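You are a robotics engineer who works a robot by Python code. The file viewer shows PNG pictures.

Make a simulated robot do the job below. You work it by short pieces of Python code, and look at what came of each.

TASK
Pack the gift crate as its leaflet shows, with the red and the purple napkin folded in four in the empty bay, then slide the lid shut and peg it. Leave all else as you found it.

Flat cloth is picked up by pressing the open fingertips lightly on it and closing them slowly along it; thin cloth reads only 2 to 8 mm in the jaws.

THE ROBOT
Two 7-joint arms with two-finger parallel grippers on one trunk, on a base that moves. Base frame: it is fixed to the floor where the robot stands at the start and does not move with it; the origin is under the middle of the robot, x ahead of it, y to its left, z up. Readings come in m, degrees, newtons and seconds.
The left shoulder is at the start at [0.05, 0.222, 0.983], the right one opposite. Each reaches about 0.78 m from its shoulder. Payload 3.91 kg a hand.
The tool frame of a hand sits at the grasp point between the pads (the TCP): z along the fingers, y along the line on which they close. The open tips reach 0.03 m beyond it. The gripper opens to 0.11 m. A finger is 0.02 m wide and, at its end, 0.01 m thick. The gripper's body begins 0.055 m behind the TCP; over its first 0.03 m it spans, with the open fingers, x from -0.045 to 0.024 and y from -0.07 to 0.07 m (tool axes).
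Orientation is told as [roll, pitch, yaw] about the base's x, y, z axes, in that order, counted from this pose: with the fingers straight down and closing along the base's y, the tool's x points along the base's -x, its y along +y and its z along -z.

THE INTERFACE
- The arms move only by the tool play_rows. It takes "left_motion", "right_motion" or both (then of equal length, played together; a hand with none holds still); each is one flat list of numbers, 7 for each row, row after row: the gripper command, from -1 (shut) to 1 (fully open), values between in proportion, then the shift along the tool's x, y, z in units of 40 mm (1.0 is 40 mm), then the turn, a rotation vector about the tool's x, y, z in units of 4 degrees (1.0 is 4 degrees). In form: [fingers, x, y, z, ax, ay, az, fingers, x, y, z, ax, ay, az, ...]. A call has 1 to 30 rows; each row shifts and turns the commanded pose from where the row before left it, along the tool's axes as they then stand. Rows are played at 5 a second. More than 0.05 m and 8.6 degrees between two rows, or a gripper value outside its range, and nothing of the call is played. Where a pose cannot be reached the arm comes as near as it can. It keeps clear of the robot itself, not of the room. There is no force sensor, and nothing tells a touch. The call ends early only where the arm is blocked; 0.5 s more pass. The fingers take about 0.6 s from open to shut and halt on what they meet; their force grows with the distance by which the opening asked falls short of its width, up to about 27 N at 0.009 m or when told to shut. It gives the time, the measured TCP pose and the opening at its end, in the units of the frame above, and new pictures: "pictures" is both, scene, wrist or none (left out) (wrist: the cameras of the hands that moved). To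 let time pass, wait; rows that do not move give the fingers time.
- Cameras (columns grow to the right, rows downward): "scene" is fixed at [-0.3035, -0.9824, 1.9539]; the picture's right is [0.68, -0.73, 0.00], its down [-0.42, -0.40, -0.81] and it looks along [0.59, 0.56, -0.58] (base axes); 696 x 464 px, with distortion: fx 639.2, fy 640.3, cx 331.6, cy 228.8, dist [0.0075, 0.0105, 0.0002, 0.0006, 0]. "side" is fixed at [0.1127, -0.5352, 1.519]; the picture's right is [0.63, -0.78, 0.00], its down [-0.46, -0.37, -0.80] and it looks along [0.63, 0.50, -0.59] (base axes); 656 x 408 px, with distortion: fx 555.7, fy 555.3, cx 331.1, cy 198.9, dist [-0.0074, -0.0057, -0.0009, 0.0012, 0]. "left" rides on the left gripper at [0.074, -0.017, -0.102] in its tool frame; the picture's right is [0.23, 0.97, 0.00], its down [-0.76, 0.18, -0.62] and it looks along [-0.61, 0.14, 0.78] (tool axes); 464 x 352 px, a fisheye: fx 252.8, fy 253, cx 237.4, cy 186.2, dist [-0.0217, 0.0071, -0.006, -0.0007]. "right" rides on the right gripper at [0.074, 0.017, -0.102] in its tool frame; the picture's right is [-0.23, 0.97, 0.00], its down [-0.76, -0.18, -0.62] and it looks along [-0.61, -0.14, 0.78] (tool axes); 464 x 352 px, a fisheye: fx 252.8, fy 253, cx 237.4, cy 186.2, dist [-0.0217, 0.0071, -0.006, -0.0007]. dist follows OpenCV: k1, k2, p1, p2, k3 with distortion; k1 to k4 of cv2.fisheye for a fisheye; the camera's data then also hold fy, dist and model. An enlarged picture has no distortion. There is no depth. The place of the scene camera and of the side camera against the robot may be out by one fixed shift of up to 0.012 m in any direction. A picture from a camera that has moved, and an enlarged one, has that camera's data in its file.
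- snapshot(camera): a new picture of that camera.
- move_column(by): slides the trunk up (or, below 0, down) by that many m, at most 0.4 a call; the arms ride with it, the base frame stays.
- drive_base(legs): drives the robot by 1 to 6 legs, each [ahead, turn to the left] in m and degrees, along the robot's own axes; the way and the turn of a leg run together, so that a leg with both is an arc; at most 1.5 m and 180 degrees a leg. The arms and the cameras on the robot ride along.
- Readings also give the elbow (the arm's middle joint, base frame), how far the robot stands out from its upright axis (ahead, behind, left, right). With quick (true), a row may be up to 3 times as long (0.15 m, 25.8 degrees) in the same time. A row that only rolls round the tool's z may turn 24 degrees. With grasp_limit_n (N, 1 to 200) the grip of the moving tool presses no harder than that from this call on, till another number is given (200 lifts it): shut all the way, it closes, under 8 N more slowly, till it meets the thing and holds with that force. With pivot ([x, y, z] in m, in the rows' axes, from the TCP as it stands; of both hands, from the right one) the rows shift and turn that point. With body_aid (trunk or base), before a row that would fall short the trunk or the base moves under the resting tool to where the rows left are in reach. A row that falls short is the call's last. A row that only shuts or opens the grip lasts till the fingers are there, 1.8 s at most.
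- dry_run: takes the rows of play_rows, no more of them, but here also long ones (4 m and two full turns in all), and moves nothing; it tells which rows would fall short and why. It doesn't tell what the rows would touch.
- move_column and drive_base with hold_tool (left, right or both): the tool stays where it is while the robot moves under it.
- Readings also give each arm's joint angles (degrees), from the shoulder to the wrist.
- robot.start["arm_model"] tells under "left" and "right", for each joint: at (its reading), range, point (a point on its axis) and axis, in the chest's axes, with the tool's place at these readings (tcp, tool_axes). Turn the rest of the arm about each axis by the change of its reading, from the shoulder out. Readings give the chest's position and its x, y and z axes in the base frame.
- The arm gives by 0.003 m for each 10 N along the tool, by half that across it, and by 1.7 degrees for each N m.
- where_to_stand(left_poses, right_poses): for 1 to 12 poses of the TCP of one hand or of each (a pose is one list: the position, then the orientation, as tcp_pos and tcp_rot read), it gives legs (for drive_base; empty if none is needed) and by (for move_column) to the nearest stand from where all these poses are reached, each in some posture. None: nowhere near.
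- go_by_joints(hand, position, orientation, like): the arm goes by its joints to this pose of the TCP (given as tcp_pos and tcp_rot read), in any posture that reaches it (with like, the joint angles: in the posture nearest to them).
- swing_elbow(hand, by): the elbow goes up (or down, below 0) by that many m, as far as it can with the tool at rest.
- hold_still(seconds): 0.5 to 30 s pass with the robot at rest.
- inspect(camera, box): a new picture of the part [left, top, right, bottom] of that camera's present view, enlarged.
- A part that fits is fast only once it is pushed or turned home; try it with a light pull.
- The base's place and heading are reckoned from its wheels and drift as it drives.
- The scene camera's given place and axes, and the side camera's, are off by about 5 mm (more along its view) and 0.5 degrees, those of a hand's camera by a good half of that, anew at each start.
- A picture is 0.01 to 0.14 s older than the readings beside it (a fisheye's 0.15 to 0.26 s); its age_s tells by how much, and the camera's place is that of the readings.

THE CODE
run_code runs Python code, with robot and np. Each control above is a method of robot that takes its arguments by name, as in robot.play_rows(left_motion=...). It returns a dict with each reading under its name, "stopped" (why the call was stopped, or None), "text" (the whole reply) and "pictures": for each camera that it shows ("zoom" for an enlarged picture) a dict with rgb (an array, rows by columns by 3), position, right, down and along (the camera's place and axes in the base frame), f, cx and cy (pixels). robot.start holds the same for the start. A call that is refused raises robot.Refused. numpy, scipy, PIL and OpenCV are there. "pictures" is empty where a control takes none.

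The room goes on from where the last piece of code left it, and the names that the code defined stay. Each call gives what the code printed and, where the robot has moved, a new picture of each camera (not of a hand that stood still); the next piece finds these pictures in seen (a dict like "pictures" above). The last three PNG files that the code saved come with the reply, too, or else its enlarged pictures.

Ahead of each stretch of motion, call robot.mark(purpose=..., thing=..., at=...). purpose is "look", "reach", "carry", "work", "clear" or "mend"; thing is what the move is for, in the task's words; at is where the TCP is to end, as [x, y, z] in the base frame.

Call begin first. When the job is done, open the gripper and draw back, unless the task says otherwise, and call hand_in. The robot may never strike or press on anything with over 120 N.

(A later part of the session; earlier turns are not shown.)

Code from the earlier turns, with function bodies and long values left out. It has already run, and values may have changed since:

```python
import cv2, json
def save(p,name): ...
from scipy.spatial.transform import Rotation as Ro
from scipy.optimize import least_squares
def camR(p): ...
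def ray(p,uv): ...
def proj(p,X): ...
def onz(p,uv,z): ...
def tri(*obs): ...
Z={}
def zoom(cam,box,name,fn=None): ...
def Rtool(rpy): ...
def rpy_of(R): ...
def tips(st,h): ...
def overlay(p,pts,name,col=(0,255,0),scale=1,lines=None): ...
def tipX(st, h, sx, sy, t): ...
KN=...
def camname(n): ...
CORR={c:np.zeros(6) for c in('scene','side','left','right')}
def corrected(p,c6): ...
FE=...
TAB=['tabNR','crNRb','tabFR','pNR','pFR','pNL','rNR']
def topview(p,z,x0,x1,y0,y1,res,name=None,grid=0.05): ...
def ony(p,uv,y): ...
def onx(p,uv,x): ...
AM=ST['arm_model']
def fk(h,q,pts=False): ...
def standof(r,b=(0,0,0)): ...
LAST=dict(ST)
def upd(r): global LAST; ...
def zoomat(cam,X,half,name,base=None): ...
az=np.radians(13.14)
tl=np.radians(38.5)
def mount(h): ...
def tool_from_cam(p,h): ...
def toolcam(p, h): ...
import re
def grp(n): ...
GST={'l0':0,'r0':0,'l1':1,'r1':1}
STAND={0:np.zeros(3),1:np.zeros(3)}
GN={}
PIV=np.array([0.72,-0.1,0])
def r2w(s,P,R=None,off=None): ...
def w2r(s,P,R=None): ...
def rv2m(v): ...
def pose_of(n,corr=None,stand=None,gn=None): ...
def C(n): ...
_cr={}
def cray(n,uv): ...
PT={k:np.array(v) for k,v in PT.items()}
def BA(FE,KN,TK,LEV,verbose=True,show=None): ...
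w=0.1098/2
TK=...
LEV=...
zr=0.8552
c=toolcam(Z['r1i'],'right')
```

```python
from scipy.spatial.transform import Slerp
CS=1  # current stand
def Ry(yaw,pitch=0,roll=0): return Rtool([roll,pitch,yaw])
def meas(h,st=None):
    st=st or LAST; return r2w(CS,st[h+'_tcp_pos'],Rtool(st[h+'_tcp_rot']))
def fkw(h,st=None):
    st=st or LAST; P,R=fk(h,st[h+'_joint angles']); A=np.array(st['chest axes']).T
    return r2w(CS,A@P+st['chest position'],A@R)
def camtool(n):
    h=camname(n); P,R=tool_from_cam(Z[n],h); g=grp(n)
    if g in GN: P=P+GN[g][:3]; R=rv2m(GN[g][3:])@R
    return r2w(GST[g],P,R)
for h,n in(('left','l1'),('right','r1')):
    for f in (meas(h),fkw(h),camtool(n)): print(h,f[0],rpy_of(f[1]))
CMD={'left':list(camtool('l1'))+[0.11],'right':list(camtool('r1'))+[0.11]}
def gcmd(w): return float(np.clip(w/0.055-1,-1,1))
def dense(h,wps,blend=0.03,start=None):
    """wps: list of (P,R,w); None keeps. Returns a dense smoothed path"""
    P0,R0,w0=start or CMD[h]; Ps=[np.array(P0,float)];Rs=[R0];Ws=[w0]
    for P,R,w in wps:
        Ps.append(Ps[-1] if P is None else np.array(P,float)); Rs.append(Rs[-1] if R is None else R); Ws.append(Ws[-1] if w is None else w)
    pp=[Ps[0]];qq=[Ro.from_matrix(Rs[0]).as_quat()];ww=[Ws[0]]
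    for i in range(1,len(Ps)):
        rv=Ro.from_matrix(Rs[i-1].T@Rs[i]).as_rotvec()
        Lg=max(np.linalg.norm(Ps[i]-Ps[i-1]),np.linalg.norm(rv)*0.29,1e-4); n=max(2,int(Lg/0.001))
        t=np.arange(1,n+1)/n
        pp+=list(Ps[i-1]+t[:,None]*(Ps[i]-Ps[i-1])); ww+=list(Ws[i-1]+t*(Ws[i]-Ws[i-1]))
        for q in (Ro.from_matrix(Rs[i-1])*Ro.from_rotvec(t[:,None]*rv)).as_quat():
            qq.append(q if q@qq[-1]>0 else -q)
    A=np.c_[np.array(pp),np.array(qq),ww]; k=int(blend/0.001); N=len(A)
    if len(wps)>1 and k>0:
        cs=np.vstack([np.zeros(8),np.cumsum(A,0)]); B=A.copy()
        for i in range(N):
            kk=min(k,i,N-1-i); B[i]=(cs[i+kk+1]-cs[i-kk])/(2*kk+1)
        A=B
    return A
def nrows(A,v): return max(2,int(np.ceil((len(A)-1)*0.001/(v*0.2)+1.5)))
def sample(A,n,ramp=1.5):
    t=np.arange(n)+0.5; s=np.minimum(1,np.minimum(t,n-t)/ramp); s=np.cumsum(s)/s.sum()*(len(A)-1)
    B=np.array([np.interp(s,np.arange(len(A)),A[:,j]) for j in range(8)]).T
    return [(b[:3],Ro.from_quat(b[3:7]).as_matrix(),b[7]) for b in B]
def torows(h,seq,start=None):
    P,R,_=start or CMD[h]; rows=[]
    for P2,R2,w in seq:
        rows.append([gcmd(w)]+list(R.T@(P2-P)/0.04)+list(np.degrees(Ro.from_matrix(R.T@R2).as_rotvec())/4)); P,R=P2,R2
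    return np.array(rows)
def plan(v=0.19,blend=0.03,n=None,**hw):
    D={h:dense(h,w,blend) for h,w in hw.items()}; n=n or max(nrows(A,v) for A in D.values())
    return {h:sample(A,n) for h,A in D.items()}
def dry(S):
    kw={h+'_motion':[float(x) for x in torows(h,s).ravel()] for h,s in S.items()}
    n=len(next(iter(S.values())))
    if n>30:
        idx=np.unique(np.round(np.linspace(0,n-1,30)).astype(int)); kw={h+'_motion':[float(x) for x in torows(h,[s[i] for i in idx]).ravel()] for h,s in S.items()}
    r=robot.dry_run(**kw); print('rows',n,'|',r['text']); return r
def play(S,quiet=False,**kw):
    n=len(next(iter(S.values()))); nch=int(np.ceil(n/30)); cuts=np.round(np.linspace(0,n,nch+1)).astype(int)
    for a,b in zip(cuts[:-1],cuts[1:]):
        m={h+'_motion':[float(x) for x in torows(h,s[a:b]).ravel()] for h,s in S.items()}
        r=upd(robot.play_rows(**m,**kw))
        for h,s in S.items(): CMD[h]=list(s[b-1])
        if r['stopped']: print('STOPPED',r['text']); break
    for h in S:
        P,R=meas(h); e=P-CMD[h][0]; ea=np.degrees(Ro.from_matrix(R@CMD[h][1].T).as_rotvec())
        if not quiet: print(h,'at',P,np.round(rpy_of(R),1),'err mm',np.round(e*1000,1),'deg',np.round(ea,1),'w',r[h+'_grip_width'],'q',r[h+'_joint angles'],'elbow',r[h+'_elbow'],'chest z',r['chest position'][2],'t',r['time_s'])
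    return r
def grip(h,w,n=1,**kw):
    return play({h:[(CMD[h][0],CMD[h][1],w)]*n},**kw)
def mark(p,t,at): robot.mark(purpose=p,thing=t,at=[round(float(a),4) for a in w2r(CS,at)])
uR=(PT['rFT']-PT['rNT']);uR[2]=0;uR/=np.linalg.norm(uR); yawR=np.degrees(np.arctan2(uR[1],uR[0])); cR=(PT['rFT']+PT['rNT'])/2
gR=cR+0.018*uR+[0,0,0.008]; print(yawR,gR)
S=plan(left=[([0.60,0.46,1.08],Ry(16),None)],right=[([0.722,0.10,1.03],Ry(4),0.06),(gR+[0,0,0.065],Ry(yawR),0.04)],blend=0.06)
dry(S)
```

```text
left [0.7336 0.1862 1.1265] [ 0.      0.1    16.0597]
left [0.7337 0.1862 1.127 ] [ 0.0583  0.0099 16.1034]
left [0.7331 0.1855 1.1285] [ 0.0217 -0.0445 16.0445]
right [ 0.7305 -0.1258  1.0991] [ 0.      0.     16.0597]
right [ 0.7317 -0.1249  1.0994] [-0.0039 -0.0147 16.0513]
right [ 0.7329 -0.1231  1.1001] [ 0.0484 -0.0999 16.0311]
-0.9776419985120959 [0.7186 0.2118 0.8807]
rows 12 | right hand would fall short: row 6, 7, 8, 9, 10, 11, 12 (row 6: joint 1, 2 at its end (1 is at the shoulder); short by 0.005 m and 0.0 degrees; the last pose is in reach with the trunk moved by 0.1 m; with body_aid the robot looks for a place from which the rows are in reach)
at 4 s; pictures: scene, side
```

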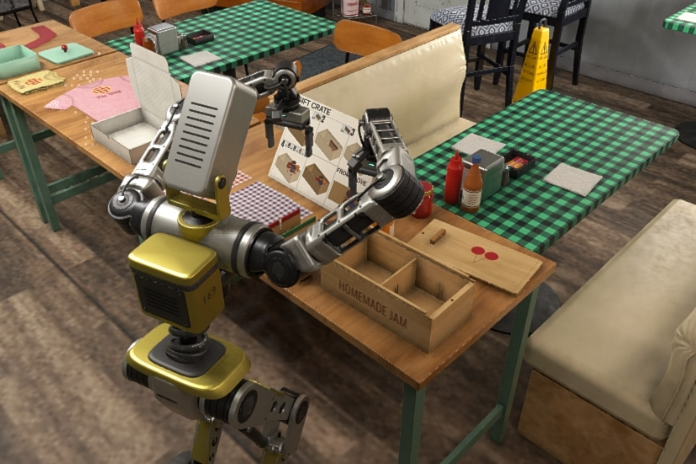

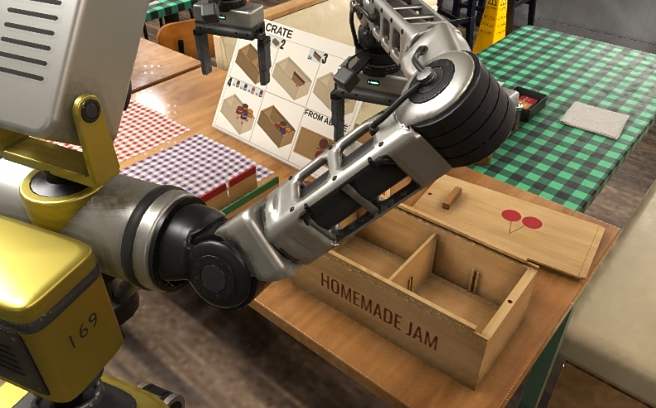

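```python
def rod(a,t):
    K=np.array([[0,-a[2],a[1]],[a[2],0,-a[0]],[-a[1],a[0],0]]); return np.eye(3)+np.sin(t)*K+(1-np.cos(t))*K@K
MOD={h:(np.array(AM[h]['point']),np.array([np.array(a)/np.linalg.norm(a) for a in AM[h]['axis']]),np.array(AM[h]['at']),np.array(AM[h]['tcp']),np.array(AM[h]['tool_axes']).T,np.array(AM[h]['range'])) for h in AM}
def fkj(h,q):
    p,a,q0,tc,Rt,_=MOD[h]; R=np.eye(3);t=np.zeros(3);pp=[];aa=[]
    for i in range(7):
        pp.append(R@p[i]+t);aa.append(R@a[i]);Ri=rod(a[i],np.radians(q[i]-q0[i]));t=t+R@(p[i]-Ri@p[i]);R=R@Ri
    P=R@tc+t;pp=np.array(pp);aa=np.array(aa); J=np.vstack([np.cross(aa,P-pp).T,aa.T]); return P,R@Rt,J,pp
def chest(st=None):
    st=st or LAST; return r2w(CS,st['chest position'],np.array(st['chest axes']).T)
def chest_at(x,y,yaw,z): return np.array([x,y,z]),Ro.from_euler('z',yaw,degrees=True).as_matrix()
def ik(h,P,R,q,ch=None,it=60,null=0.0):
    cp,cR=ch or chest(); Pc=cR.T@(np.array(P)-cp);Rc=cR.T@R; q=np.array(q,float); rg=MOD[h][5]
    for _ in range(it):
        p,r,J,pp=fkj(h,q); e=np.r_[Pc-p,0.25*cv2.Rodrigues(Rc@r.T)[0].ravel()]; J[3:]*=0.25
        if np.linalg.norm(e)<1e-4 and not null: break
        free=np.ones(7)
        for _2 in range(3):
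            Jf=J*free; Ji=Jf.T@np.linalg.inv(Jf@Jf.T+1e-4*np.eye(6)); dq=Ji@e
            if null:
                mid=rg.mean(1);hf=(rg[:,1]-rg[:,0])/2; g=-((q-mid)/hf)**7; dq+=free*((np.eye(7)-Ji@Jf)@g)*null
            dq=np.degrees(dq); dq*=min(1,15/max(1e-9,np.abs(dq).max()))
            bad=((q+dq<rg[:,0])|(q+dq>rg[:,1]))&(free>0)
            if not bad.any(): break
            free[bad]=0
        q=np.clip(q+dq,rg[:,0],rg[:,1])
    p,r,J,pp=fkj(h,q); err=np.linalg.norm(np.r_[Pc-p,0.25*cv2.Rodrigues(Rc@r.T)[0].ravel()])
    return q,err,cR@pp[3]+cp
def margin(h,q):
    rg=MOD[h][5]; return float(np.minimum(q-rg[:,0],rg[:,1]-q).min())
rng=np.random.default_rng(0)
def iks(h,P,R,ch=None,N=30):
    rg=MOD[h][5]; out=[]
    for _ in range(N):
        q,e,el=ik(h,P,R,rng.uniform(rg[:,0],rg[:,1]),ch,it=50)
        if e<1e-3:
            q,e,el=ik(h,P,R,q,ch,it=40,null=0.3); q,e,el=ik(h,P,R,q,ch)
            if e<1e-3 and all(np.abs(q-o[0]).max()>20 for o in out): out.append((q,el))
    return sorted(out,key=lambda o:-margin(h,o[0]))
for nm,P,R in (('rack0',gR+[0,0,.065],Ry(-1)),('rack180',gR+[0,0,.065],Ry(179)),('bay-90',[0.716,-0.31,0.89],Ry(-90)),('bay90',[0.716,-0.31,0.89],Ry(90)),('bay0',[0.716,-0.3,0.89],Ry(0)),('bay180',[0.716,-0.3,0.89],Ry(180))):
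    print(nm)
    for q,el in iks('right',P,R): print('  ',np.round(q),el,round(margin('right',q)))
```

```text
rack0
   [102.   3. -96.  76. 103. -87.  88.] [ 0.6864 -0.0749  1.1437] 26
   [ 104.    3. -100.   76.  -74.   85.  -92.] [ 0.6838 -0.0742  1.1538] 26
rack180
   [102.   3. -97.  76. 104. -87. -92.] [ 0.6859 -0.0748  1.1455] 26
   [104.   3. -99.  76. -74.  85.  88.] [ 0.6839 -0.0742  1.1533] 26
bay-90
   [  9. 116. -29. 116. 107. -63. 119.] [ 0.4807 -0.4191  1.2066] 28
   [  6. 118. -28. 116. -71.  61. -62.] [ 0.4833 -0.4139  1.2155] 28
   [ 64. 100. -67. 116. -88.  85. -57.] [ 0.4645 -0.4495  1.1043] 28
   [ 88.  99. -89. 116.  90. -89. 123.] [ 0.4639 -0.4504  1.085 ] 26
   [-37.  77.  44. 116. -97. 100. -58.] [ 0.4659 -0.4451  1.0302] 15
   [ -36.   76.   44.  116.   83. -101.  122.] [ 0.466  -0.4449  1.0291] 14
   [ 109.  -11.  108.  116. -102.  -70.    7.] [ 0.6655 -0.0422  1.1751] 12
bay90
   [ 26. 106. -38. 116.  99. -74. -58.] [ 0.4694 -0.4406  1.1539] 28
   [ 87.  99. -88. 116.  90. -89. -57.] [ 0.4638 -0.4504  1.0855] 26
   [  2. 122. -28. 116. -68.  57. 117.] [ 0.4889 -0.4028  1.2322] 25
   [120.  -7. 117. 116.  70.  59.  10.] [ 0.6538 -0.0672  1.223 ] 16
   [-37.  76.  44. 116. -97. 101. 122.] [ 0.4659 -0.445   1.0298] 14
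   [159.  29. 146. 116. 159. -32. -98.] [ 0.551  -0.2785  1.3147] 1
bay0
   [ 39. 101. -46. 117.  95. -80.  35.] [ 0.4712 -0.4456  1.1272] 27
   [ 64.  98. -67. 117.  92. -85.  35.] [ 0.4695 -0.4487  1.1018] 27
   [  84.   98.  -85.  117.  -90.   88. -145.] [ 0.4691 -0.4493  1.0874] 27
   [  22.  106.  -34.  117.  -81.   74. -146.] [ 0.4748 -0.4386  1.1569] 26
   [ -36.   78.   43.  117.  -96.   99. -145.] [ 0.4705 -0.4449  1.0347] 16
   [ -35.   78.   42.  117.   84. -100.   35.] [ 0.4707 -0.4446  1.0331] 15
   [121.  -8. 119. 117.  69.  57. 102.] [ 0.6483 -0.0626  1.2295] 15
   [105. -14. 104. 117. -99. -75. -83.] [ 0.6643 -0.0259  1.1541] 9
bay180
   [ 23. 106. -34. 117. -81.  74.  34.] [ 0.4746 -0.4389  1.1558] 27
   [  72.   98.  -75.  117.   91.  -87. -145.] [ 0.4693 -0.449   1.0952] 27
   [ 87.  98. -88. 117. -90.  89.  35.] [ 0.4691 -0.4493  1.0852] 26
   [  20.  107.  -33.  117.  100.  -73. -146.] [ 0.4755 -0.4373  1.1612] 26
   [-36.  78.  42. 117. -96. 100.  35.] [ 0.4706 -0.4447  1.0337] 15
   [106. -14. 105. 117.  81.  74. -83.] [ 0.6639 -0.0269  1.1573] 9
   [104. -15. 104. 117. -98. -75.  97.] [ 0.6647 -0.0251  1.1511] 8
at 4 s; pictures: none, as the robot has not moved
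```

```python
Pup=gR+[0,0,0.13]
qT,e,el=ik('right',Pup,Ry(yawR),[104,3,-100,76,-74,85,-92]); print(qT,e,el)
def jpath(h,q0,q1,n=11):
    cp,cR=chest()
    for t in np.linspace(0,1,n):
        q=np.array(q0)*(1-t)+np.array(q1)*t; p,r,J,pp=fkj(h,q); print(round(t,1),cR@p+cp,np.round(rpy_of(cR@r)),'elbow',cR@pp[3]+cp)
jpath('right',LAST['right_joint angles'],qT)
S=plan(left=[([0.60,0.46,1.08],Ry(16),None)]); dry(S)
```

```text
[110.1215   2.3849 -95.6573  71.8055 -69.4566  91.8798 -94.2164] 7.275895089821064e-07 [ 0.6739 -0.0729  1.1841]
0.0 [ 0.7317 -0.1249  1.0994] [-0. -0. 16.] elbow [ 0.5378 -0.3387  1.2808]
0.1 [ 0.7491 -0.1985  1.1024] [11. -2. -2.] elbow [ 0.5049 -0.3942  1.2363]
0.2 [ 0.7593 -0.2451  1.0764] [ 23.   2. -15.] elbow [ 0.4907 -0.429   1.1743]
0.3 [ 0.7726 -0.2514  1.0341] [ 33.  11. -21.] elbow [ 0.5    -0.4399  1.1074]
0.4 [ 0.7903 -0.2145  0.994 ] [ 40.  20. -20.] elbow [ 0.5314 -0.4263  1.0494]
0.5 [ 0.8052 -0.1427  0.9703] [ 43.  28. -15.] elbow [ 0.5784 -0.3906  1.0119]
0.6 [ 0.8075 -0.0518  0.967 ] [43. 32. -8.] elbow [ 0.6301 -0.3374  1.0024]
0.7 [0.7921 0.0404 0.9776] [37. 31. -2.] elbow [ 0.6744 -0.2729  1.022 ]
0.8 [0.7637 0.1192 0.9912] [26. 26. -0.] elbow [ 0.7004 -0.2036  1.0657]
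0.9 [0.7347 0.1764 1.0012] [13. 16. -0.] elbow [ 0.7009 -0.1354  1.1238]
1.0 [0.7186 0.2118 1.0107] [ 0. -0. -1.] elbow [ 0.6739 -0.0729  1.1841]
rows 10 | every row is in reach
at 4 s; pictures: scene, side
```

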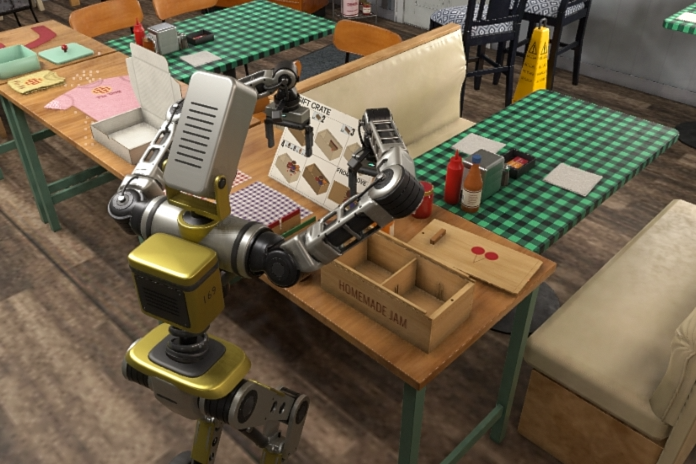

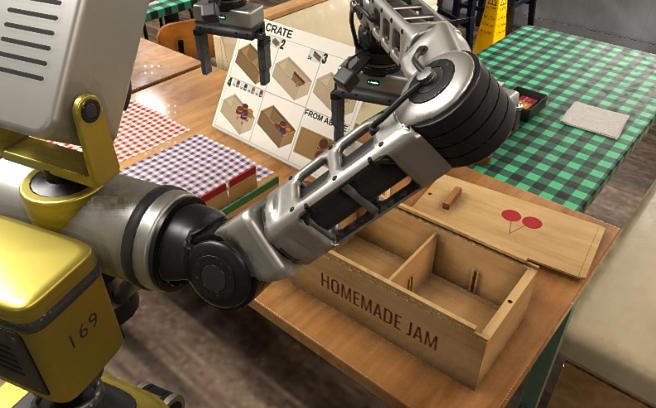

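```python
def lowest(P,R,w=0.11):
    pts=[(x,y,z) for x,z in((.01,.03),(-.01,.03)) for y in(-w/2-.01,w/2+.01)]+[(x,y,-.055) for x in(-.045,.024) for y in(-.07,.07)]+[(.095,.04,-.085),(.095,-.0,-.085)]
    return min((P+R@np.array(p))[2] for p in pts)
def jpath(h,q0,q1,n=11):
    cp,cR=chest()
    for t in np.linspace(0,1,n):
        q=np.array(q0)*(1-t)+np.array(q1)*t; p,r,J,pp=fkj(h,q); print(round(t,1),cR@p+cp,np.round(rpy_of(cR@r)),'elbow',cR@pp[3]+cp,'low',round(lowest(cR@p+cp,cR@r),3))
Pup=np.array([gR[0],gR[1]-0.02,1.09])
for seed in ([104,3,-100,76,-74,85,-92],[125,10,-105,70,-60,95,-100]):
    qT,e,el=ik('right',Pup,Ry(yawR),seed); print(qT,e,el)
    jpath('right',LAST['right_joint angles'],qT)
```

```text
[117.3006   3.904  -91.5066  67.8603 -64.6841 100.3453 -97.054 ] 1.814169701022733e-05 [ 0.6613 -0.0846  1.2198]
0.0 [ 0.7317 -0.1249  1.0994] [-0. -0. 16.] elbow [ 0.5378 -0.3387  1.2808] low 1.069
0.1 [ 0.7471 -0.1988  1.1096] [11. -3. -2.] elbow [ 0.5029 -0.3942  1.2375] low 1.067
0.2 [ 0.7557 -0.2468  1.0908] [ 24.   1. -14.] elbow [ 0.488  -0.4292  1.1762] low 1.037
0.3 [ 0.7687 -0.2559  1.0558] [ 34.  10. -20.] elbow [ 0.498  -0.4403  1.1104] low 0.994
0.4 [ 0.7877 -0.2234  1.023 ] [ 42.  19. -18.] elbow [ 0.5312 -0.427   1.0547] low 0.958
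0.5 [ 0.8053 -0.1567  1.0069] [ 46.  26. -12.] elbow [ 0.5801 -0.392   1.0214] low 0.942
0.6 [ 0.8111 -0.0706  1.0115] [46. 29. -4.] elbow [ 0.633  -0.3399  1.0175] low 0.948
0.7 [0.799  0.0181 1.0305] [39. 29.  2.] elbow [ 0.6766 -0.2772  1.0437] low 0.969
0.8 [0.7721 0.0956 1.053 ] [28. 25.  3.] elbow [ 0.6997 -0.2101  1.0938] low 0.997
0.9 [0.7414 0.154  1.0722] [14. 15.  2.] elbow [ 0.695  -0.1446  1.157 ] low 1.027
1.0 [0.7186 0.1918 1.09  ] [ 0. -0. -1.] elbow [ 0.6613 -0.0846  1.2198] low 1.06
[ 123.4105    3.2311 -101.2325   67.8789  -55.8904   94.8434 -100.2087] 6.317079119685321e-05 [ 0.6468 -0.0855  1.2444]
0.0 [ 0.7317 -0.1249  1.0994] [-0. -0. 16.] elbow [ 0.5378 -0.3387  1.2808] low 1.069
0.1 [ 0.7465 -0.1983  1.1089] [12. -2. -2.] elbow [ 0.5015 -0.395   1.2372] low 1.065
0.2 [ 0.7551 -0.2438  1.0895] [ 26.   2. -14.] elbow [ 0.4866 -0.4301  1.175 ] low 1.034
0.3 [ 0.7688 -0.2484  1.055 ] [ 37.  11. -18.] elbow [ 0.498  -0.4404  1.1088] low 0.991
0.4 [ 0.7879 -0.2103  1.0249] [ 45.  20. -15.] elbow [ 0.5336 -0.4259  1.0544] low 0.958
0.5 [ 0.8038 -0.1387  1.0129] [50. 27. -8.] elbow [ 0.5846 -0.3894  1.0245] low 0.947
0.6 [ 0.8054 -0.0499  1.0208] [50. 30.  1.] elbow [ 0.6381 -0.3363  1.0259] low 0.956
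0.7 [0.7885 0.0381 1.0401] [43. 30.  6.] elbow [ 0.6801 -0.2732  1.0584] low 0.978
0.8 [0.7594 0.1113 1.0593] [29. 25.  6.] elbow [ 0.6988 -0.2069  1.1142] low 1.003
0.9 [0.732  0.1626 1.0737] [14. 16.  3.] elbow [ 0.6877 -0.1431  1.181 ] low 1.028
1.0 [0.7186 0.1918 1.09  ] [ 0. -0. -1.] elbow [ 0.6468 -0.0855  1.2444] low 1.06
at 4 s; pictures: none, as the robot has not moved
```

```python
def jstat(h,q0,q1):
    cp,cR=chest(); lo=9;tilt=0;el=9
    for t in np.linspace(0,1,21):
        q=np.array(q0)*(1-t)+np.array(q1)*t; p,r,J,pp=fkj(h,q); lo=min(lo,lowest(cR@p+cp,cR@r)); tilt=max(tilt,np.degrees(np.arccos(-(cR@r)[2,2]))); el=min(el,(cR@pp[3]+cp)[2])
    return round(lo,3),round(tilt),round(el,3)
for y in (-0.08,0.0,0.1,0.19):
  for z in (1.08,1.13):
    for seed in ([104,20,-95,90,-74,90,-92],[135,20,-125,80,-50,85,-110]):
        qT,e,el=ik('right',[0.72,y,z],Ry(3),seed); print(y,z,np.round(qT),round(e,4),jstat('right',LAST['right_joint angles'],qT))
```

```text
code27:5: RuntimeWarning: invalid value encountered in arccos
  q=np.array(q0)*(1-t)+np.array(q1)*t; p,r,J,pp=fkj(h,q); lo=min(lo,lowest(cR@p+cp,cR@r)); tilt=max(tilt,np.degrees(np.arccos(-(cR@r)[2,2]))); el=min(el,(cR@pp[3]+cp)[2])
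-0.08 1.08 [ 118.   55.  -88.  109.  -66.  108. -109.] 0.0 (np.float64(0.982), 28, np.float64(1.079))
-0.08 1.08 [ 149.   49. -128.  109.  -53.   90. -120.] 0.0 (np.float64(0.97), 39, np.float64(1.086))
-0.08 1.13 [ 123.   51.  -85.  102.  -62.  114. -110.] 0.0 (np.float64(1.002), 31, np.float64(1.079))
-0.08 1.13 [ 152.   46. -125.  102.  -49.   97. -122.] 0.0 (np.float64(0.989), 41, np.float64(1.085))
0.0 1.08 [ 117.   41.  -88.  103.  -65.  104. -102.] 0.0001 (np.float64(0.971), 34, np.float64(1.063))
0.0 1.08 [ 143.   35. -123.  103.  -49.   85. -114.] 0.0 (np.float64(0.971), 46, np.float64(1.072))
0.0 1.13 [ 121.   38.  -86.   96.  -62.  110. -103.] 0.0 (np.float64(0.991), 37, np.float64(1.064))
0.0 1.13 [ 146.   33. -121.   96.  -45.   92. -116.] 0.0 (np.float64(0.987), 47, np.float64(1.073))
0.1 1.08 [115.  22. -88.  89. -67. 102. -98.] 0.0 (np.float64(0.956), 43, np.float64(1.037))
0.1 1.08 [ 137.   17. -118.   89.  -45.   83. -110.] 0.0 (np.float64(0.966), 54, np.float64(1.051))
0.1 1.13 [ 120.   20.  -86.   81.  -64.  107. -100.] 0.0 (np.float64(0.974), 45, np.float64(1.04))
0.1 1.13 [ 140.   16. -116.   81.  -42.   91. -113.] 0.0 (np.float64(0.979), 56, np.float64(1.053))
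0.19 1.08 [ 114.    5.  -89.   69.  -68.  101. -100.] 0.0 (np.float64(0.935), 51, np.float64(1.013))
0.19 1.08 [ 131.    1. -115.   69.  -43.   86. -110.] 0.0 (np.float64(0.95), 62, np.float64(1.027))
0.19 1.13 [ 119.    2.  -87.   61.  -66.  107. -103.] 0.0001 (np.float64(0.951), 53, np.float64(1.016))
0.19 1.13 [ 134.   -1. -114.   61.  -41.   94. -113.] 0.0 (np.float64(0.959), 63, np.float64(1.028))
at 4 s; pictures: none, as the robot has not moved
```

```python
def gbj(h,P,R,seed):
    qT,e,el=ik(h,P,R,seed); Pr,Rr=w2r(CS,P,R)
    r=upd(robot.go_by_joints(hand=h,position=[float(a) for a in Pr],orientation=[float(a) for a in rpy_of(Rr)],like=[float(a) for a in qT]))
    CMD[h]=[np.array(P,float),R,CMD[h][2]]; print(r['stopped'],meas(h)[0],rpy_of(meas(h)[1]),r[h+'_joint angles'],r[h+'_elbow'],r['time_s']); return r
mark('reach','red divider',gR)
gbj('right',[0.722,-0.05,1.085],Ry(6),[118,48,-90,106,-65,105,-107])
S=plan(left=[([0.60,0.46,1.08],Ry(16),None)],right=[([0.72,0.15,1.0],Ry(0),0.06),(gR+[0,0,0.06],Ry(yawR),0.04)],blend=0.06)
dry(S)
```

```text
None [ 0.7226 -0.0488  1.0861] [0.     0.1    5.9597] [123.5, 49.3, -94.6, 105.9, -63.0, 103.9, -111.0] [0.6311, -0.3137, 1.1993] 9.1
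rows 10 | every row is in reach
at 9 s; pictures: scene, right, side
```

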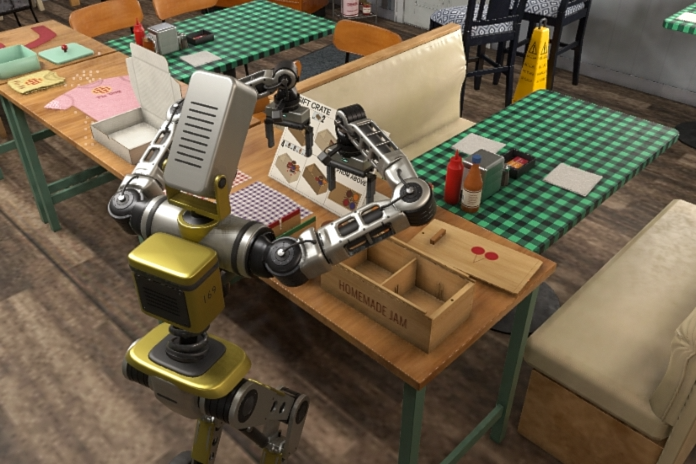

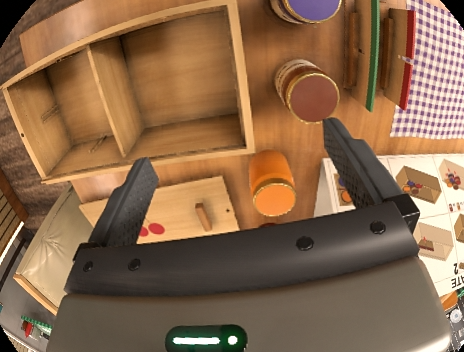

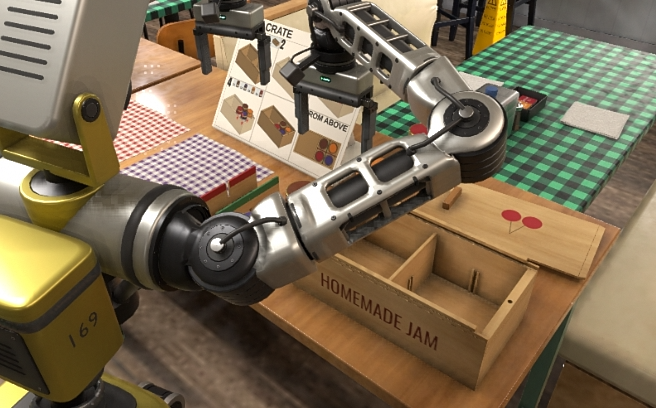

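```python
def zq(cam,box,name):
    p=robot.inspect(camera=cam,box=[int(b) for b in box])['pictures']['zoom']; Z[name]=p; return p
def zX(cam,X,half,name,base,show=True):
    u=proj(C(base),X).mean(0); H,W=Z[base]['rgb'].shape[:2]
    x0=min(max(0,u[0]-half),W-2*half); y0=min(max(0,u[1]-half),H-2*half)
    return (zoom if show else zq)(cam,[x0,y0,x0+2*half,y0+2*half],name)
Z['r2']=seen['right']; GST['r2']=1
for nm,k in (('a','hole'),('b','ribF+'),('c','crFLt'),('d','lidhole'),('e','rFT'),('f','brown'),('g','orange')): zX('right',PT[k],38,'r2'+nm,'r2',False)
r=play(S,pictures='wrist'); Z['r3']=r['pictures']['right'];Z['l3']=r['pictures']['left'];GST['r3']=GST['l3']=1
for f in (meas('right'),fkw('right'),camtool('r3'),CMD['right']): print(f[0],rpy_of(f[1]))
zX('right',PT['rNT'],38,'r3a','r3');zX('right',PT['rFT'],38,'r3b','r3');zX('right',cR,38,'r3c','r3')
```

```text
left at [0.6026 0.4613 1.0791] [-0.1  0.1 16.1] err mm [ 2.6  1.3 -0.9] deg [-0.1  0.1  0.1] w 0.1099 q [119.8, 61.2, -93.2, 97.5, -72.1, 110.5, -140.8] elbow [0.3503, 0.5519, 1.1606] chest z 1.0839 t 11.6
right at [0.7195 0.2138 0.9412] [-0.  -0.2 -1.1] err mm [0.9 2.  0.5] deg [-0.  -0.2 -0.2] w 0.04 q [106.0, 2.3, -102.8, 75.6, -71.5, 82.7, -92.4] elbow [0.6779, -0.0704, 1.1621] chest z 1.0839 t 11.6
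[0.7195 0.2138 0.9412] [-0.     -0.2    -1.1403]
[0.7196 0.2148 0.9414] [-0.0282 -0.135  -1.2356]
[0.7199 0.2146 0.9405] [ 0.0882 -0.27   -1.1338]
[0.7186 0.2118 0.9407] [ 0.      0.     -0.9776]
at 12 s; pictures: scene, right, left, side, r3a.png, r3b.png, r3c.png
```

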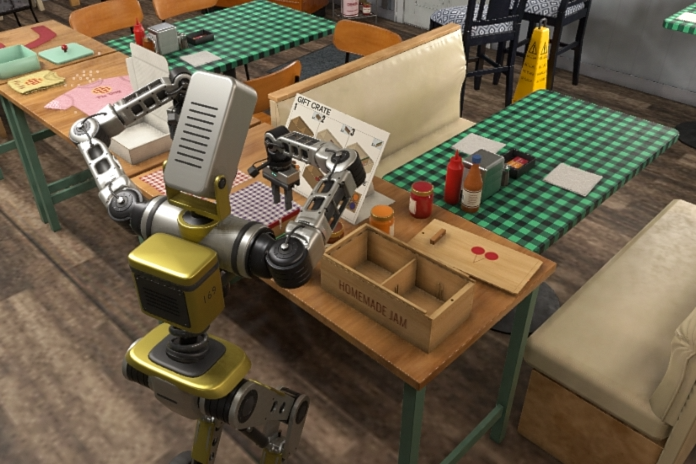

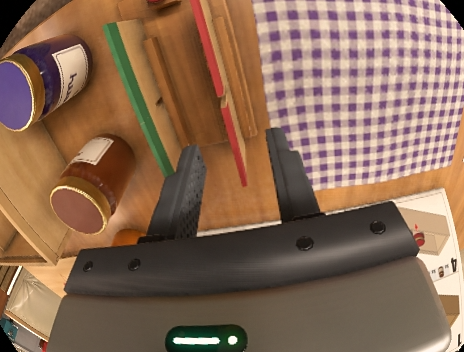

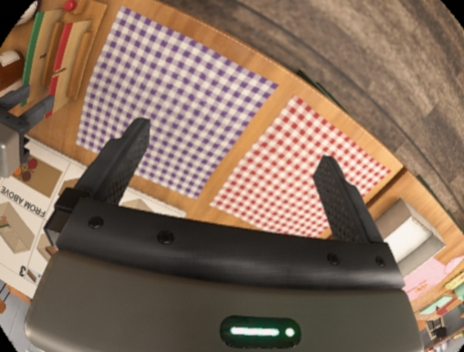

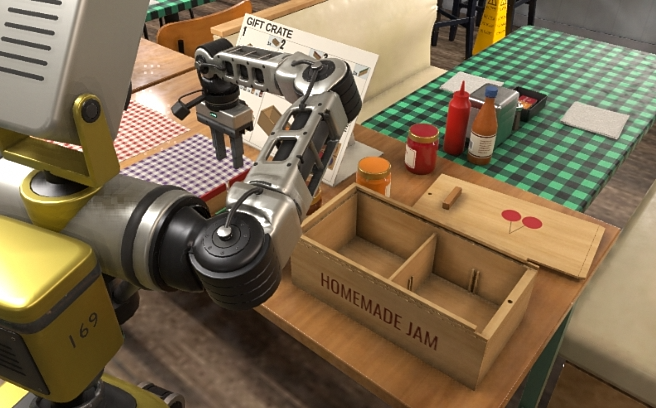

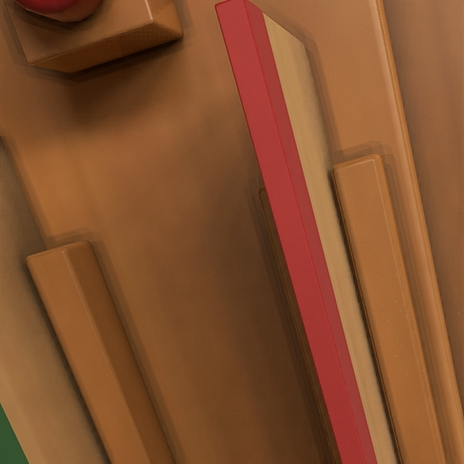

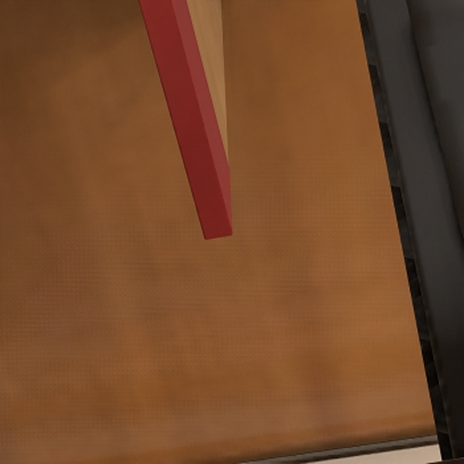

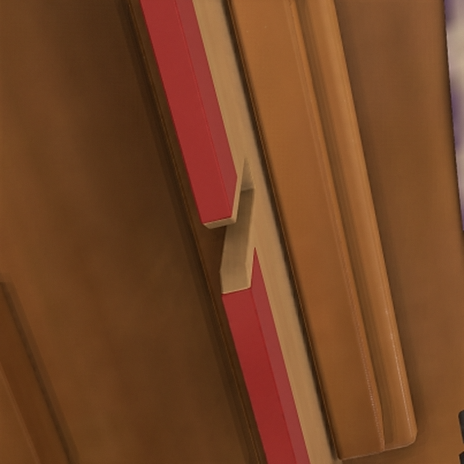

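```python
FE['rNT']+=[('r3a',(229.5,2))]; FE['rFT']+=[('r3b',(218.5,237))]
FE['gFT']+=[('r3',(168.5,175))]
FE['gNT']=[('r3',(109.5,24)),('r1c',(217,291))]; LEV['div'].append('gNT')
L=BA(FE,KN,TK,LEV,show=['rNT','rFT','gFT','gNT','gMT','hole','ribF-','ribF+'])
def best(h,n=None):
    fs=[meas(h),fkw(h)]+([camtool(n),camtool(n)] if n else [])
    return np.mean([f[0] for f in fs],0),Ro.from_matrix([f[1] for f in fs]).mean().as_matrix()
def rebase(h,n=None,PR=None):
    P,R=PR or best(h,n); print('rebase',h,np.round((P-CMD[h][0])*1000,1),np.round(np.degrees(Ro.from_matrix(R@CMD[h][1].T).as_rotvec()),2)); CMD[h]=[P,R,CMD[h][2]]
P,R=camtool('r3')
for k in('rNT','rFT'): print(k,R.T@(PT[k]-P))
c=C('r3c'); print(onz(c,(218,222),L['div']),onz(c,(237,290),L['div']))
```

```text
purple [0.6185 0.0525 0.8983] [2.2, 0.5, 3.5, 0.2]
hole [ 0.7165 -0.3852  0.9075] [0.0, 0.4, 0.4, 0.0, 0.1]
gFT [0.7797 0.144  0.8732] [0.5, 2.2, 1.0, 20.7]
rFT [0.7783 0.2089 0.8732] [0.6, 0.6, 1.4, 0.4]
ribF- [ 0.7983 -0.3024  0.8556] [0.4, 0.6]
ribF+ [ 0.7979 -0.2927  0.8554] [0.2, 0.4]
gMT [0.6989 0.147  0.8734] [0.9, 0.5]
rNT [0.6218 0.2127 0.8731] [1.1, 0.0, 0.5]
gNT [0.6175 0.1527 0.8729] [0.8, 2.5]
{'scene': array([-0.0066, -0.0005, -0.0016,  0.0069,  0.0128, -0.0072]), 'side': array([-0.0051,  0.001 , -0.0024,  0.003 , -0.0021, -0.0019]), 'left': array([ 0.0011,  0.0019, -0.0016,  0.0019, -0.001 , -0.0028]), 'right': array([ 0.001 , -0.0012, -0.0011, -0.0002, -0.0029, -0.0041])}
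stand {0: array([0., 0., 0.]), 1: array([0.0006, 0.    , 0.0004])}
levels {'tab': 0.7957, 'jar': 0.8982, 'div': 0.8732, 'lid': 0.8117, 'rib': 0.8555}
gn {'l0': array([0.5, 0.4, 0.4]), 'l1': array([-0.3, -0.4, -0.1]), 'r0': array([ 0.1, -0. ,  0.1]), 'r1': array([0.4, 0. , 0.1]), 'r3': array([-0. ,  0.3,  0.3])}
rNT [ 0.098  -0.0043  0.0673]
rFT [-0.0586 -0.005   0.0679]
[0.6957 0.211  0.8732] [0.7047 0.2109 0.8732]
at 12 s; pictures: none, as the robot has not moved
```

```python
FE['gFT']=FE['gFT'][:-1]
L=BA(FE,KN,TK,LEV,verbose=False)
rebase('right',PR=camtool('r3'))
uR=(PT['rFT']-PT['rNT']);uR[2]=0;uR/=np.linalg.norm(uR); yawR=np.degrees(np.arctan2(uR[1],uR[0])); cR=(PT['rFT']+PT['rNT'])/2
gR=cR+0.018*uR+[0,0,0.008]; print(yawR,gR)
mark('reach','red divider',gR)
S=plan(right=[(gR+[0,0,0.035],Ry(yawR),0.035),(gR,None,0.028)],v=0.10,blend=0.01)
S['right']+=[(gR,Ry(yawR),0.0)]
r=play(S,pictures='wrist',grasp_limit_n=200); Z['r4']=r['pictures']['right'];GST['r4']=1
P,R=camtool('r4'); print(P,rpy_of(R))
zX('right',PT['rNT'],38,'r4a','r4');zX('right',cR,45,'r4c','r4')
```

```text
rebase right [0.5 3.  0. ] [ 0.09 -0.27 -0.11]
-1.398161275309981 [0.7178 0.2103 0.881 ]
right at [0.7169 0.209  0.8806] [-0.2  0.2 -1. ] err mm [-0.8 -1.3 -0.4] deg [-0.2  0.2  0.4] w 0.0029 q [100.4, 2.8, -106.4, 77.7, -76.1, 77.2, -91.0] elbow [0.6881, -0.0701, 1.1296] chest z 1.0839 t 13.4
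[0.7177 0.2097 0.8812] [-0.2175 -0.0203 -1.1477]
at 13 s; pictures: scene, right, side, r4a.png, r4c.png
```

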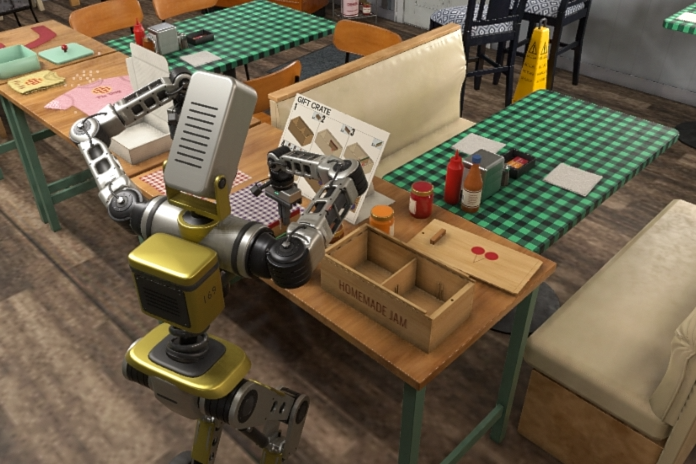

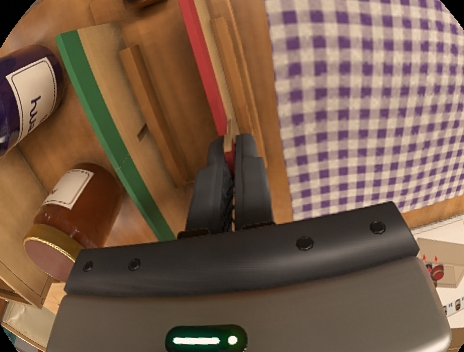

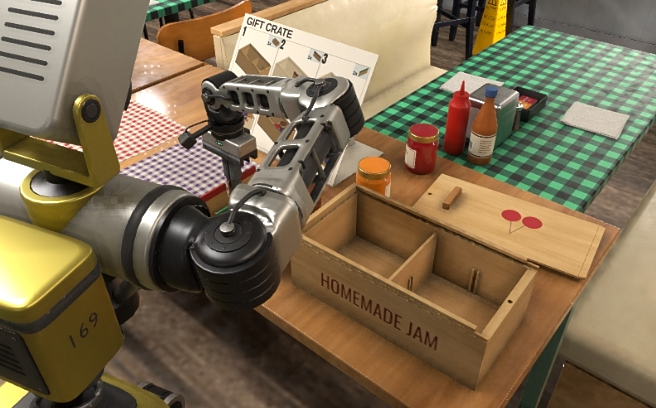

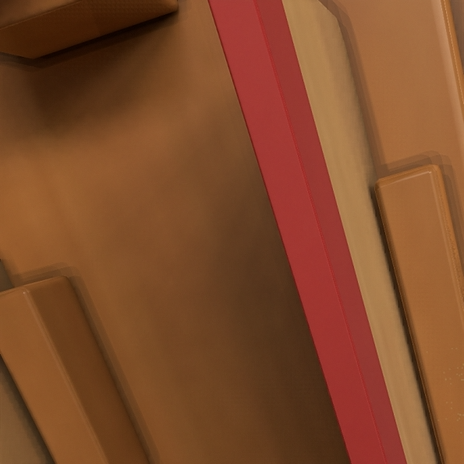

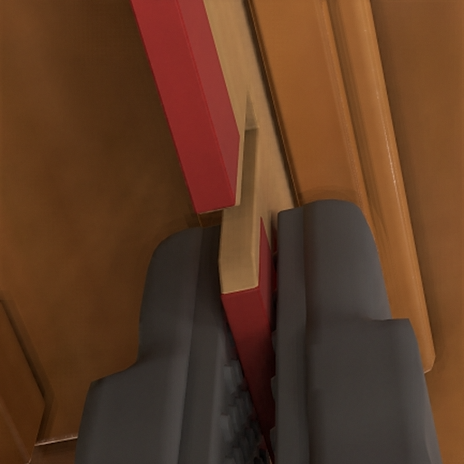

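```python
def guides():
    zr=L['rib']
    e=(onz(C('r1d'),(246.5,271),zr)+onz(C('r1d'),(255.5,293),zr))/2
    n=(onz(C('r1d'),(338,55),zr)+onz(C('r1d'),(361,57),zr))/2
    m=(onz(C('sd_bay'),(151.5,204),zr)+onz(C('sd_bay'),(161.5,193.5),zr))/2
    f=(PT['ribF-']+PT['ribF+'])/2
    return e,m,n,f
gE,gM,gN,gF=guides(); print(gE,gM,gN,gF)
BC=np.array([(gE[0]+gM[0]+gN[0]+gF[0])/4,(gE[1]+gM[1]+gN[1]+gF[1])/4,0.803]); CY=0.55; print(BC)
ex=np.array([np.cos(np.radians(CY)),np.sin(np.radians(CY)),0]); ey=np.array([-ex[1],ex[0],0]); ez=np.array([0,0,1.])
Ph=BC-0.018*ey; Ph[2]=1.005
S=plan(right=[(gR+[0,0,0.145],None,0),([0.72,-0.22,1.03],Ry(-80),0),(Ph+[0,0,0.02],Ry(CY-90),0),(Ph,None,0)],blend=0.035)
r=dry(S)
if 'every row' in r['text']:
    mark('carry','red divider',Ph*[1,1,0]+[0,0,0.883])
    r=play(S,pictures='wrist'); Z['r5']=r['pictures']['right'];GST['r5']=1
    P,R=camtool('r5'); print(P,rpy_of(R))
    zoom('right',[130,0,290,130],'r5a'); zX('right',gM,38,'r5b','r5')
```

```text
[ 0.7162 -0.3765  0.8556] [ 0.7151 -0.2194  0.8556] [ 0.6339 -0.2997  0.8556] [ 0.7983 -0.2974  0.8556]
[ 0.7159 -0.2983  0.803 ]
rows 20 | right hand would fall short: row 19 (row 19: joint 6 at its end (1 is at the shoulder); short by 0.03 m and 3.0 degrees; another posture of the arm reaches the last pose; with body_aid the robot looks for a place from which the rows are in reach)
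at 13 s; pictures: scene, side
```

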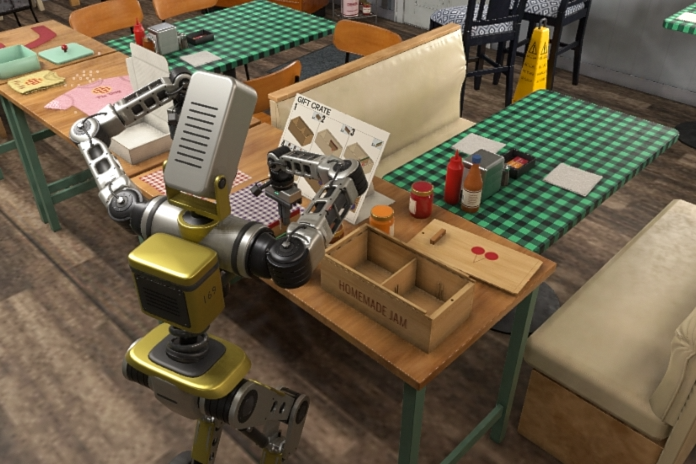

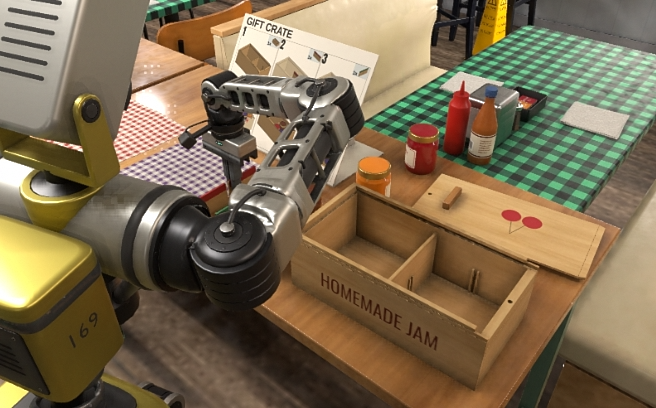

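```python
for dz in (0.06,0.09,0.12):
    D=np.array([0,0,-dz])
    Sx=plan(right=[(gR+[0,0,0.145]+D,None,0),(np.array([0.72,-0.22,1.03])+D,Ry(-80),0),(Ph+[0,0,0.02]+D,Ry(CY-90),0),(Ph+D,None,0),(Ph+D-[0,0,0.125],None,0),(Ph+D,None,0),(gR+[0,0,0.12]+D,Ry(-180),0),(gR+D,None,0)],blend=0.035)
    dry(Sx)
```

```text
rows 42 | every row is in reach
rows 41 | every row is in reach
rows 41 | every row is in reach
at 13 s; pictures: scene, side
```

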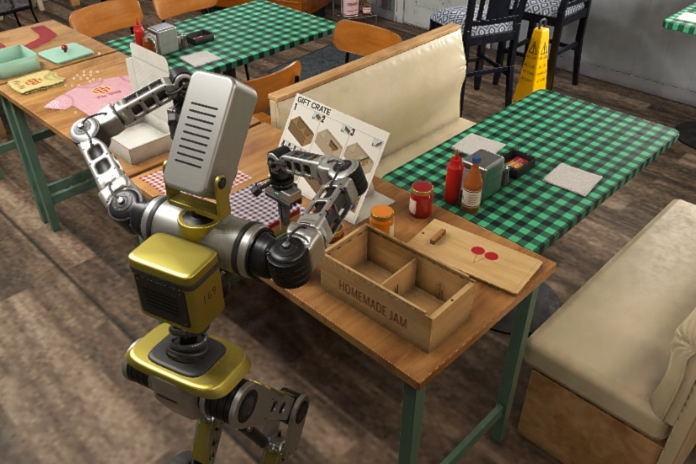

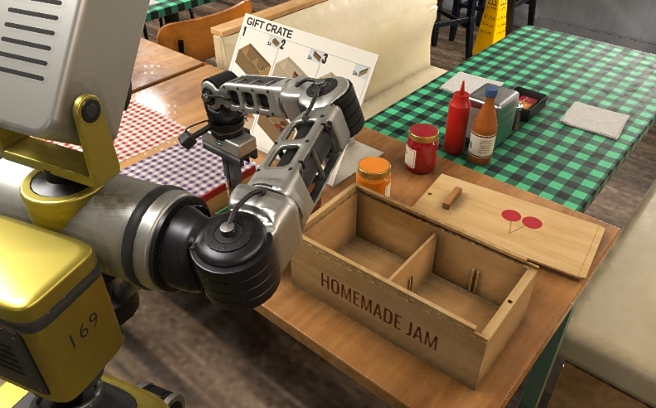

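```python
mark('carry','red divider',Ph*[1,1,0]+[0,0,0.883])
def column(by):
    r=upd(robot.move_column(by=by))
    for h in CMD: CMD[h][0]=CMD[h][0]+[0,0,by]
    print(r['stopped'],r['chest position']); return r
column(0.08); print(meas('right')[0],CMD['right'][0])
S=plan(right=[(gR+[0,-0.01,0.145],None,0),([0.72,-0.22,1.03],Ry(-80),0),(Ph+[0,0,0.02],Ry(CY-90),0),(Ph,None,0)],blend=0.035)
r=dry(S)
if 'every row' in r['text']:
    r=play(S,pictures='wrist'); Z['r5']=r['pictures']['right'];GST['r5']=1
    P,R=camtool('r5'); print(P,rpy_of(R))
    zoom('right',[130,0,290,130],'r5a'); zX('right',gM,38,'r5b','r5')
```

```text
None [0.2957, 0.0436, 1.1641]
[0.7168 0.2089 0.96  ] [0.7178 0.2103 0.961 ]
rows 18 | every row is in reach
right at [ 0.7177 -0.318   1.0052] [ -0.1  -0.3 -89.4] err mm [ 1.6 -1.8  0.2] deg [-0.3  0.1  0. ] w 0.0029 q [129.9, 100.1, -118.7, 114.2, -91.8, 102.7, -59.0] elbow [0.468, -0.4485, 1.1336] chest z 1.1638 t 19.0
[ 0.7165 -0.3177  1.0053] [ -0.1566  -0.3697 -89.3859]
at 19 s; pictures: scene, right, left, side, r5a.png, r5b.png
```

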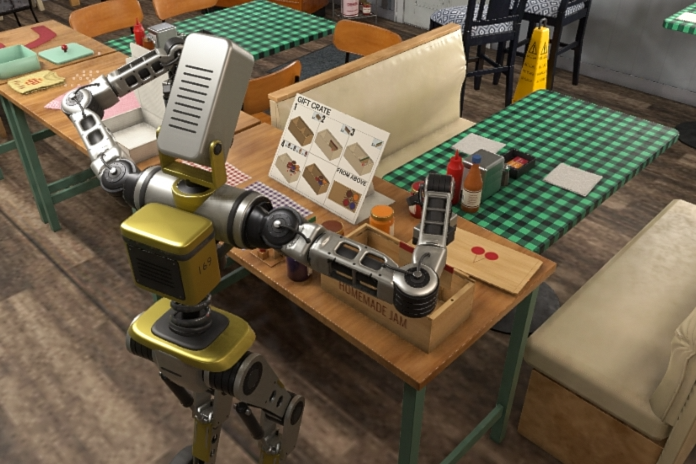

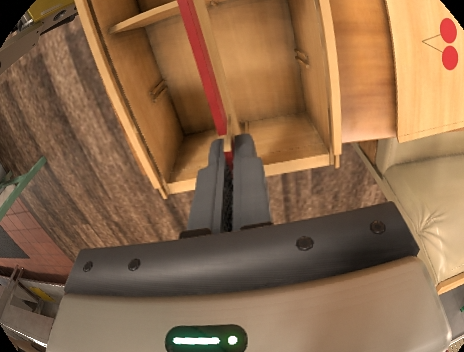

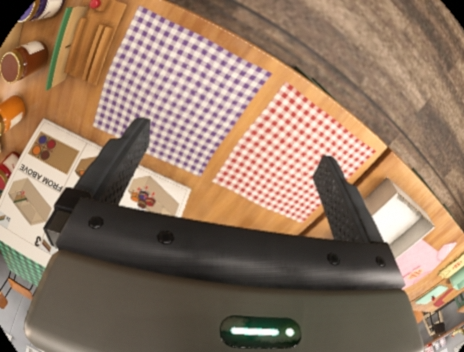

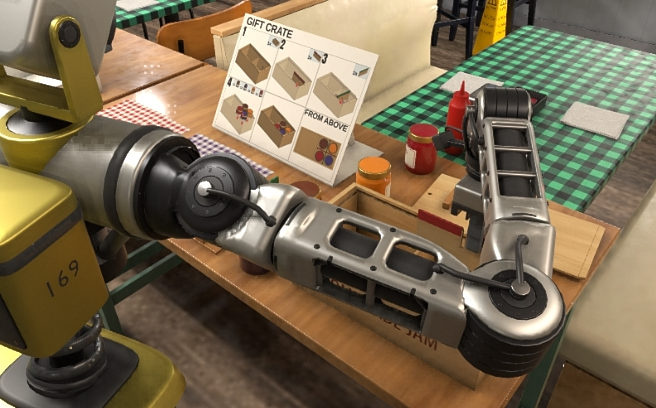

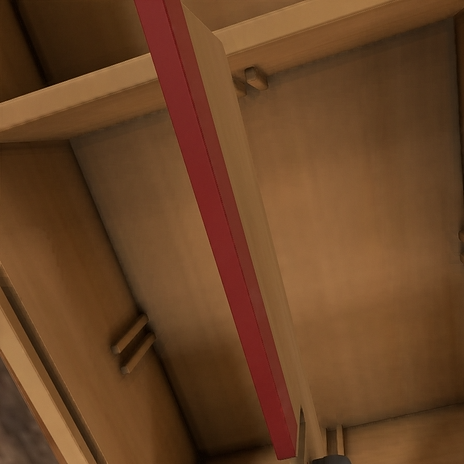

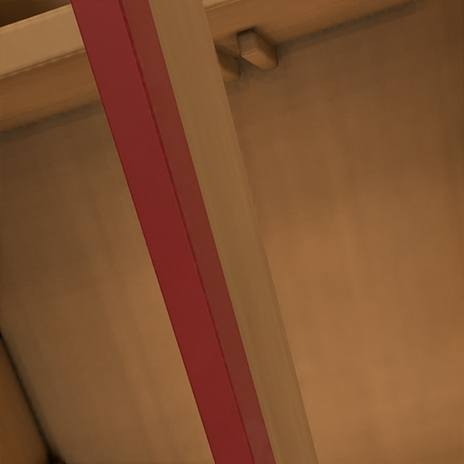

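```python
zX('right',gE-[0,0,0.02],38,'r5c','r5');zX('right',gN,38,'r5d','r5');zX('right',gF,38,'r5e','r5')
```

```text
at 19 s; pictures: r5c.png, r5d.png, r5e.png
```

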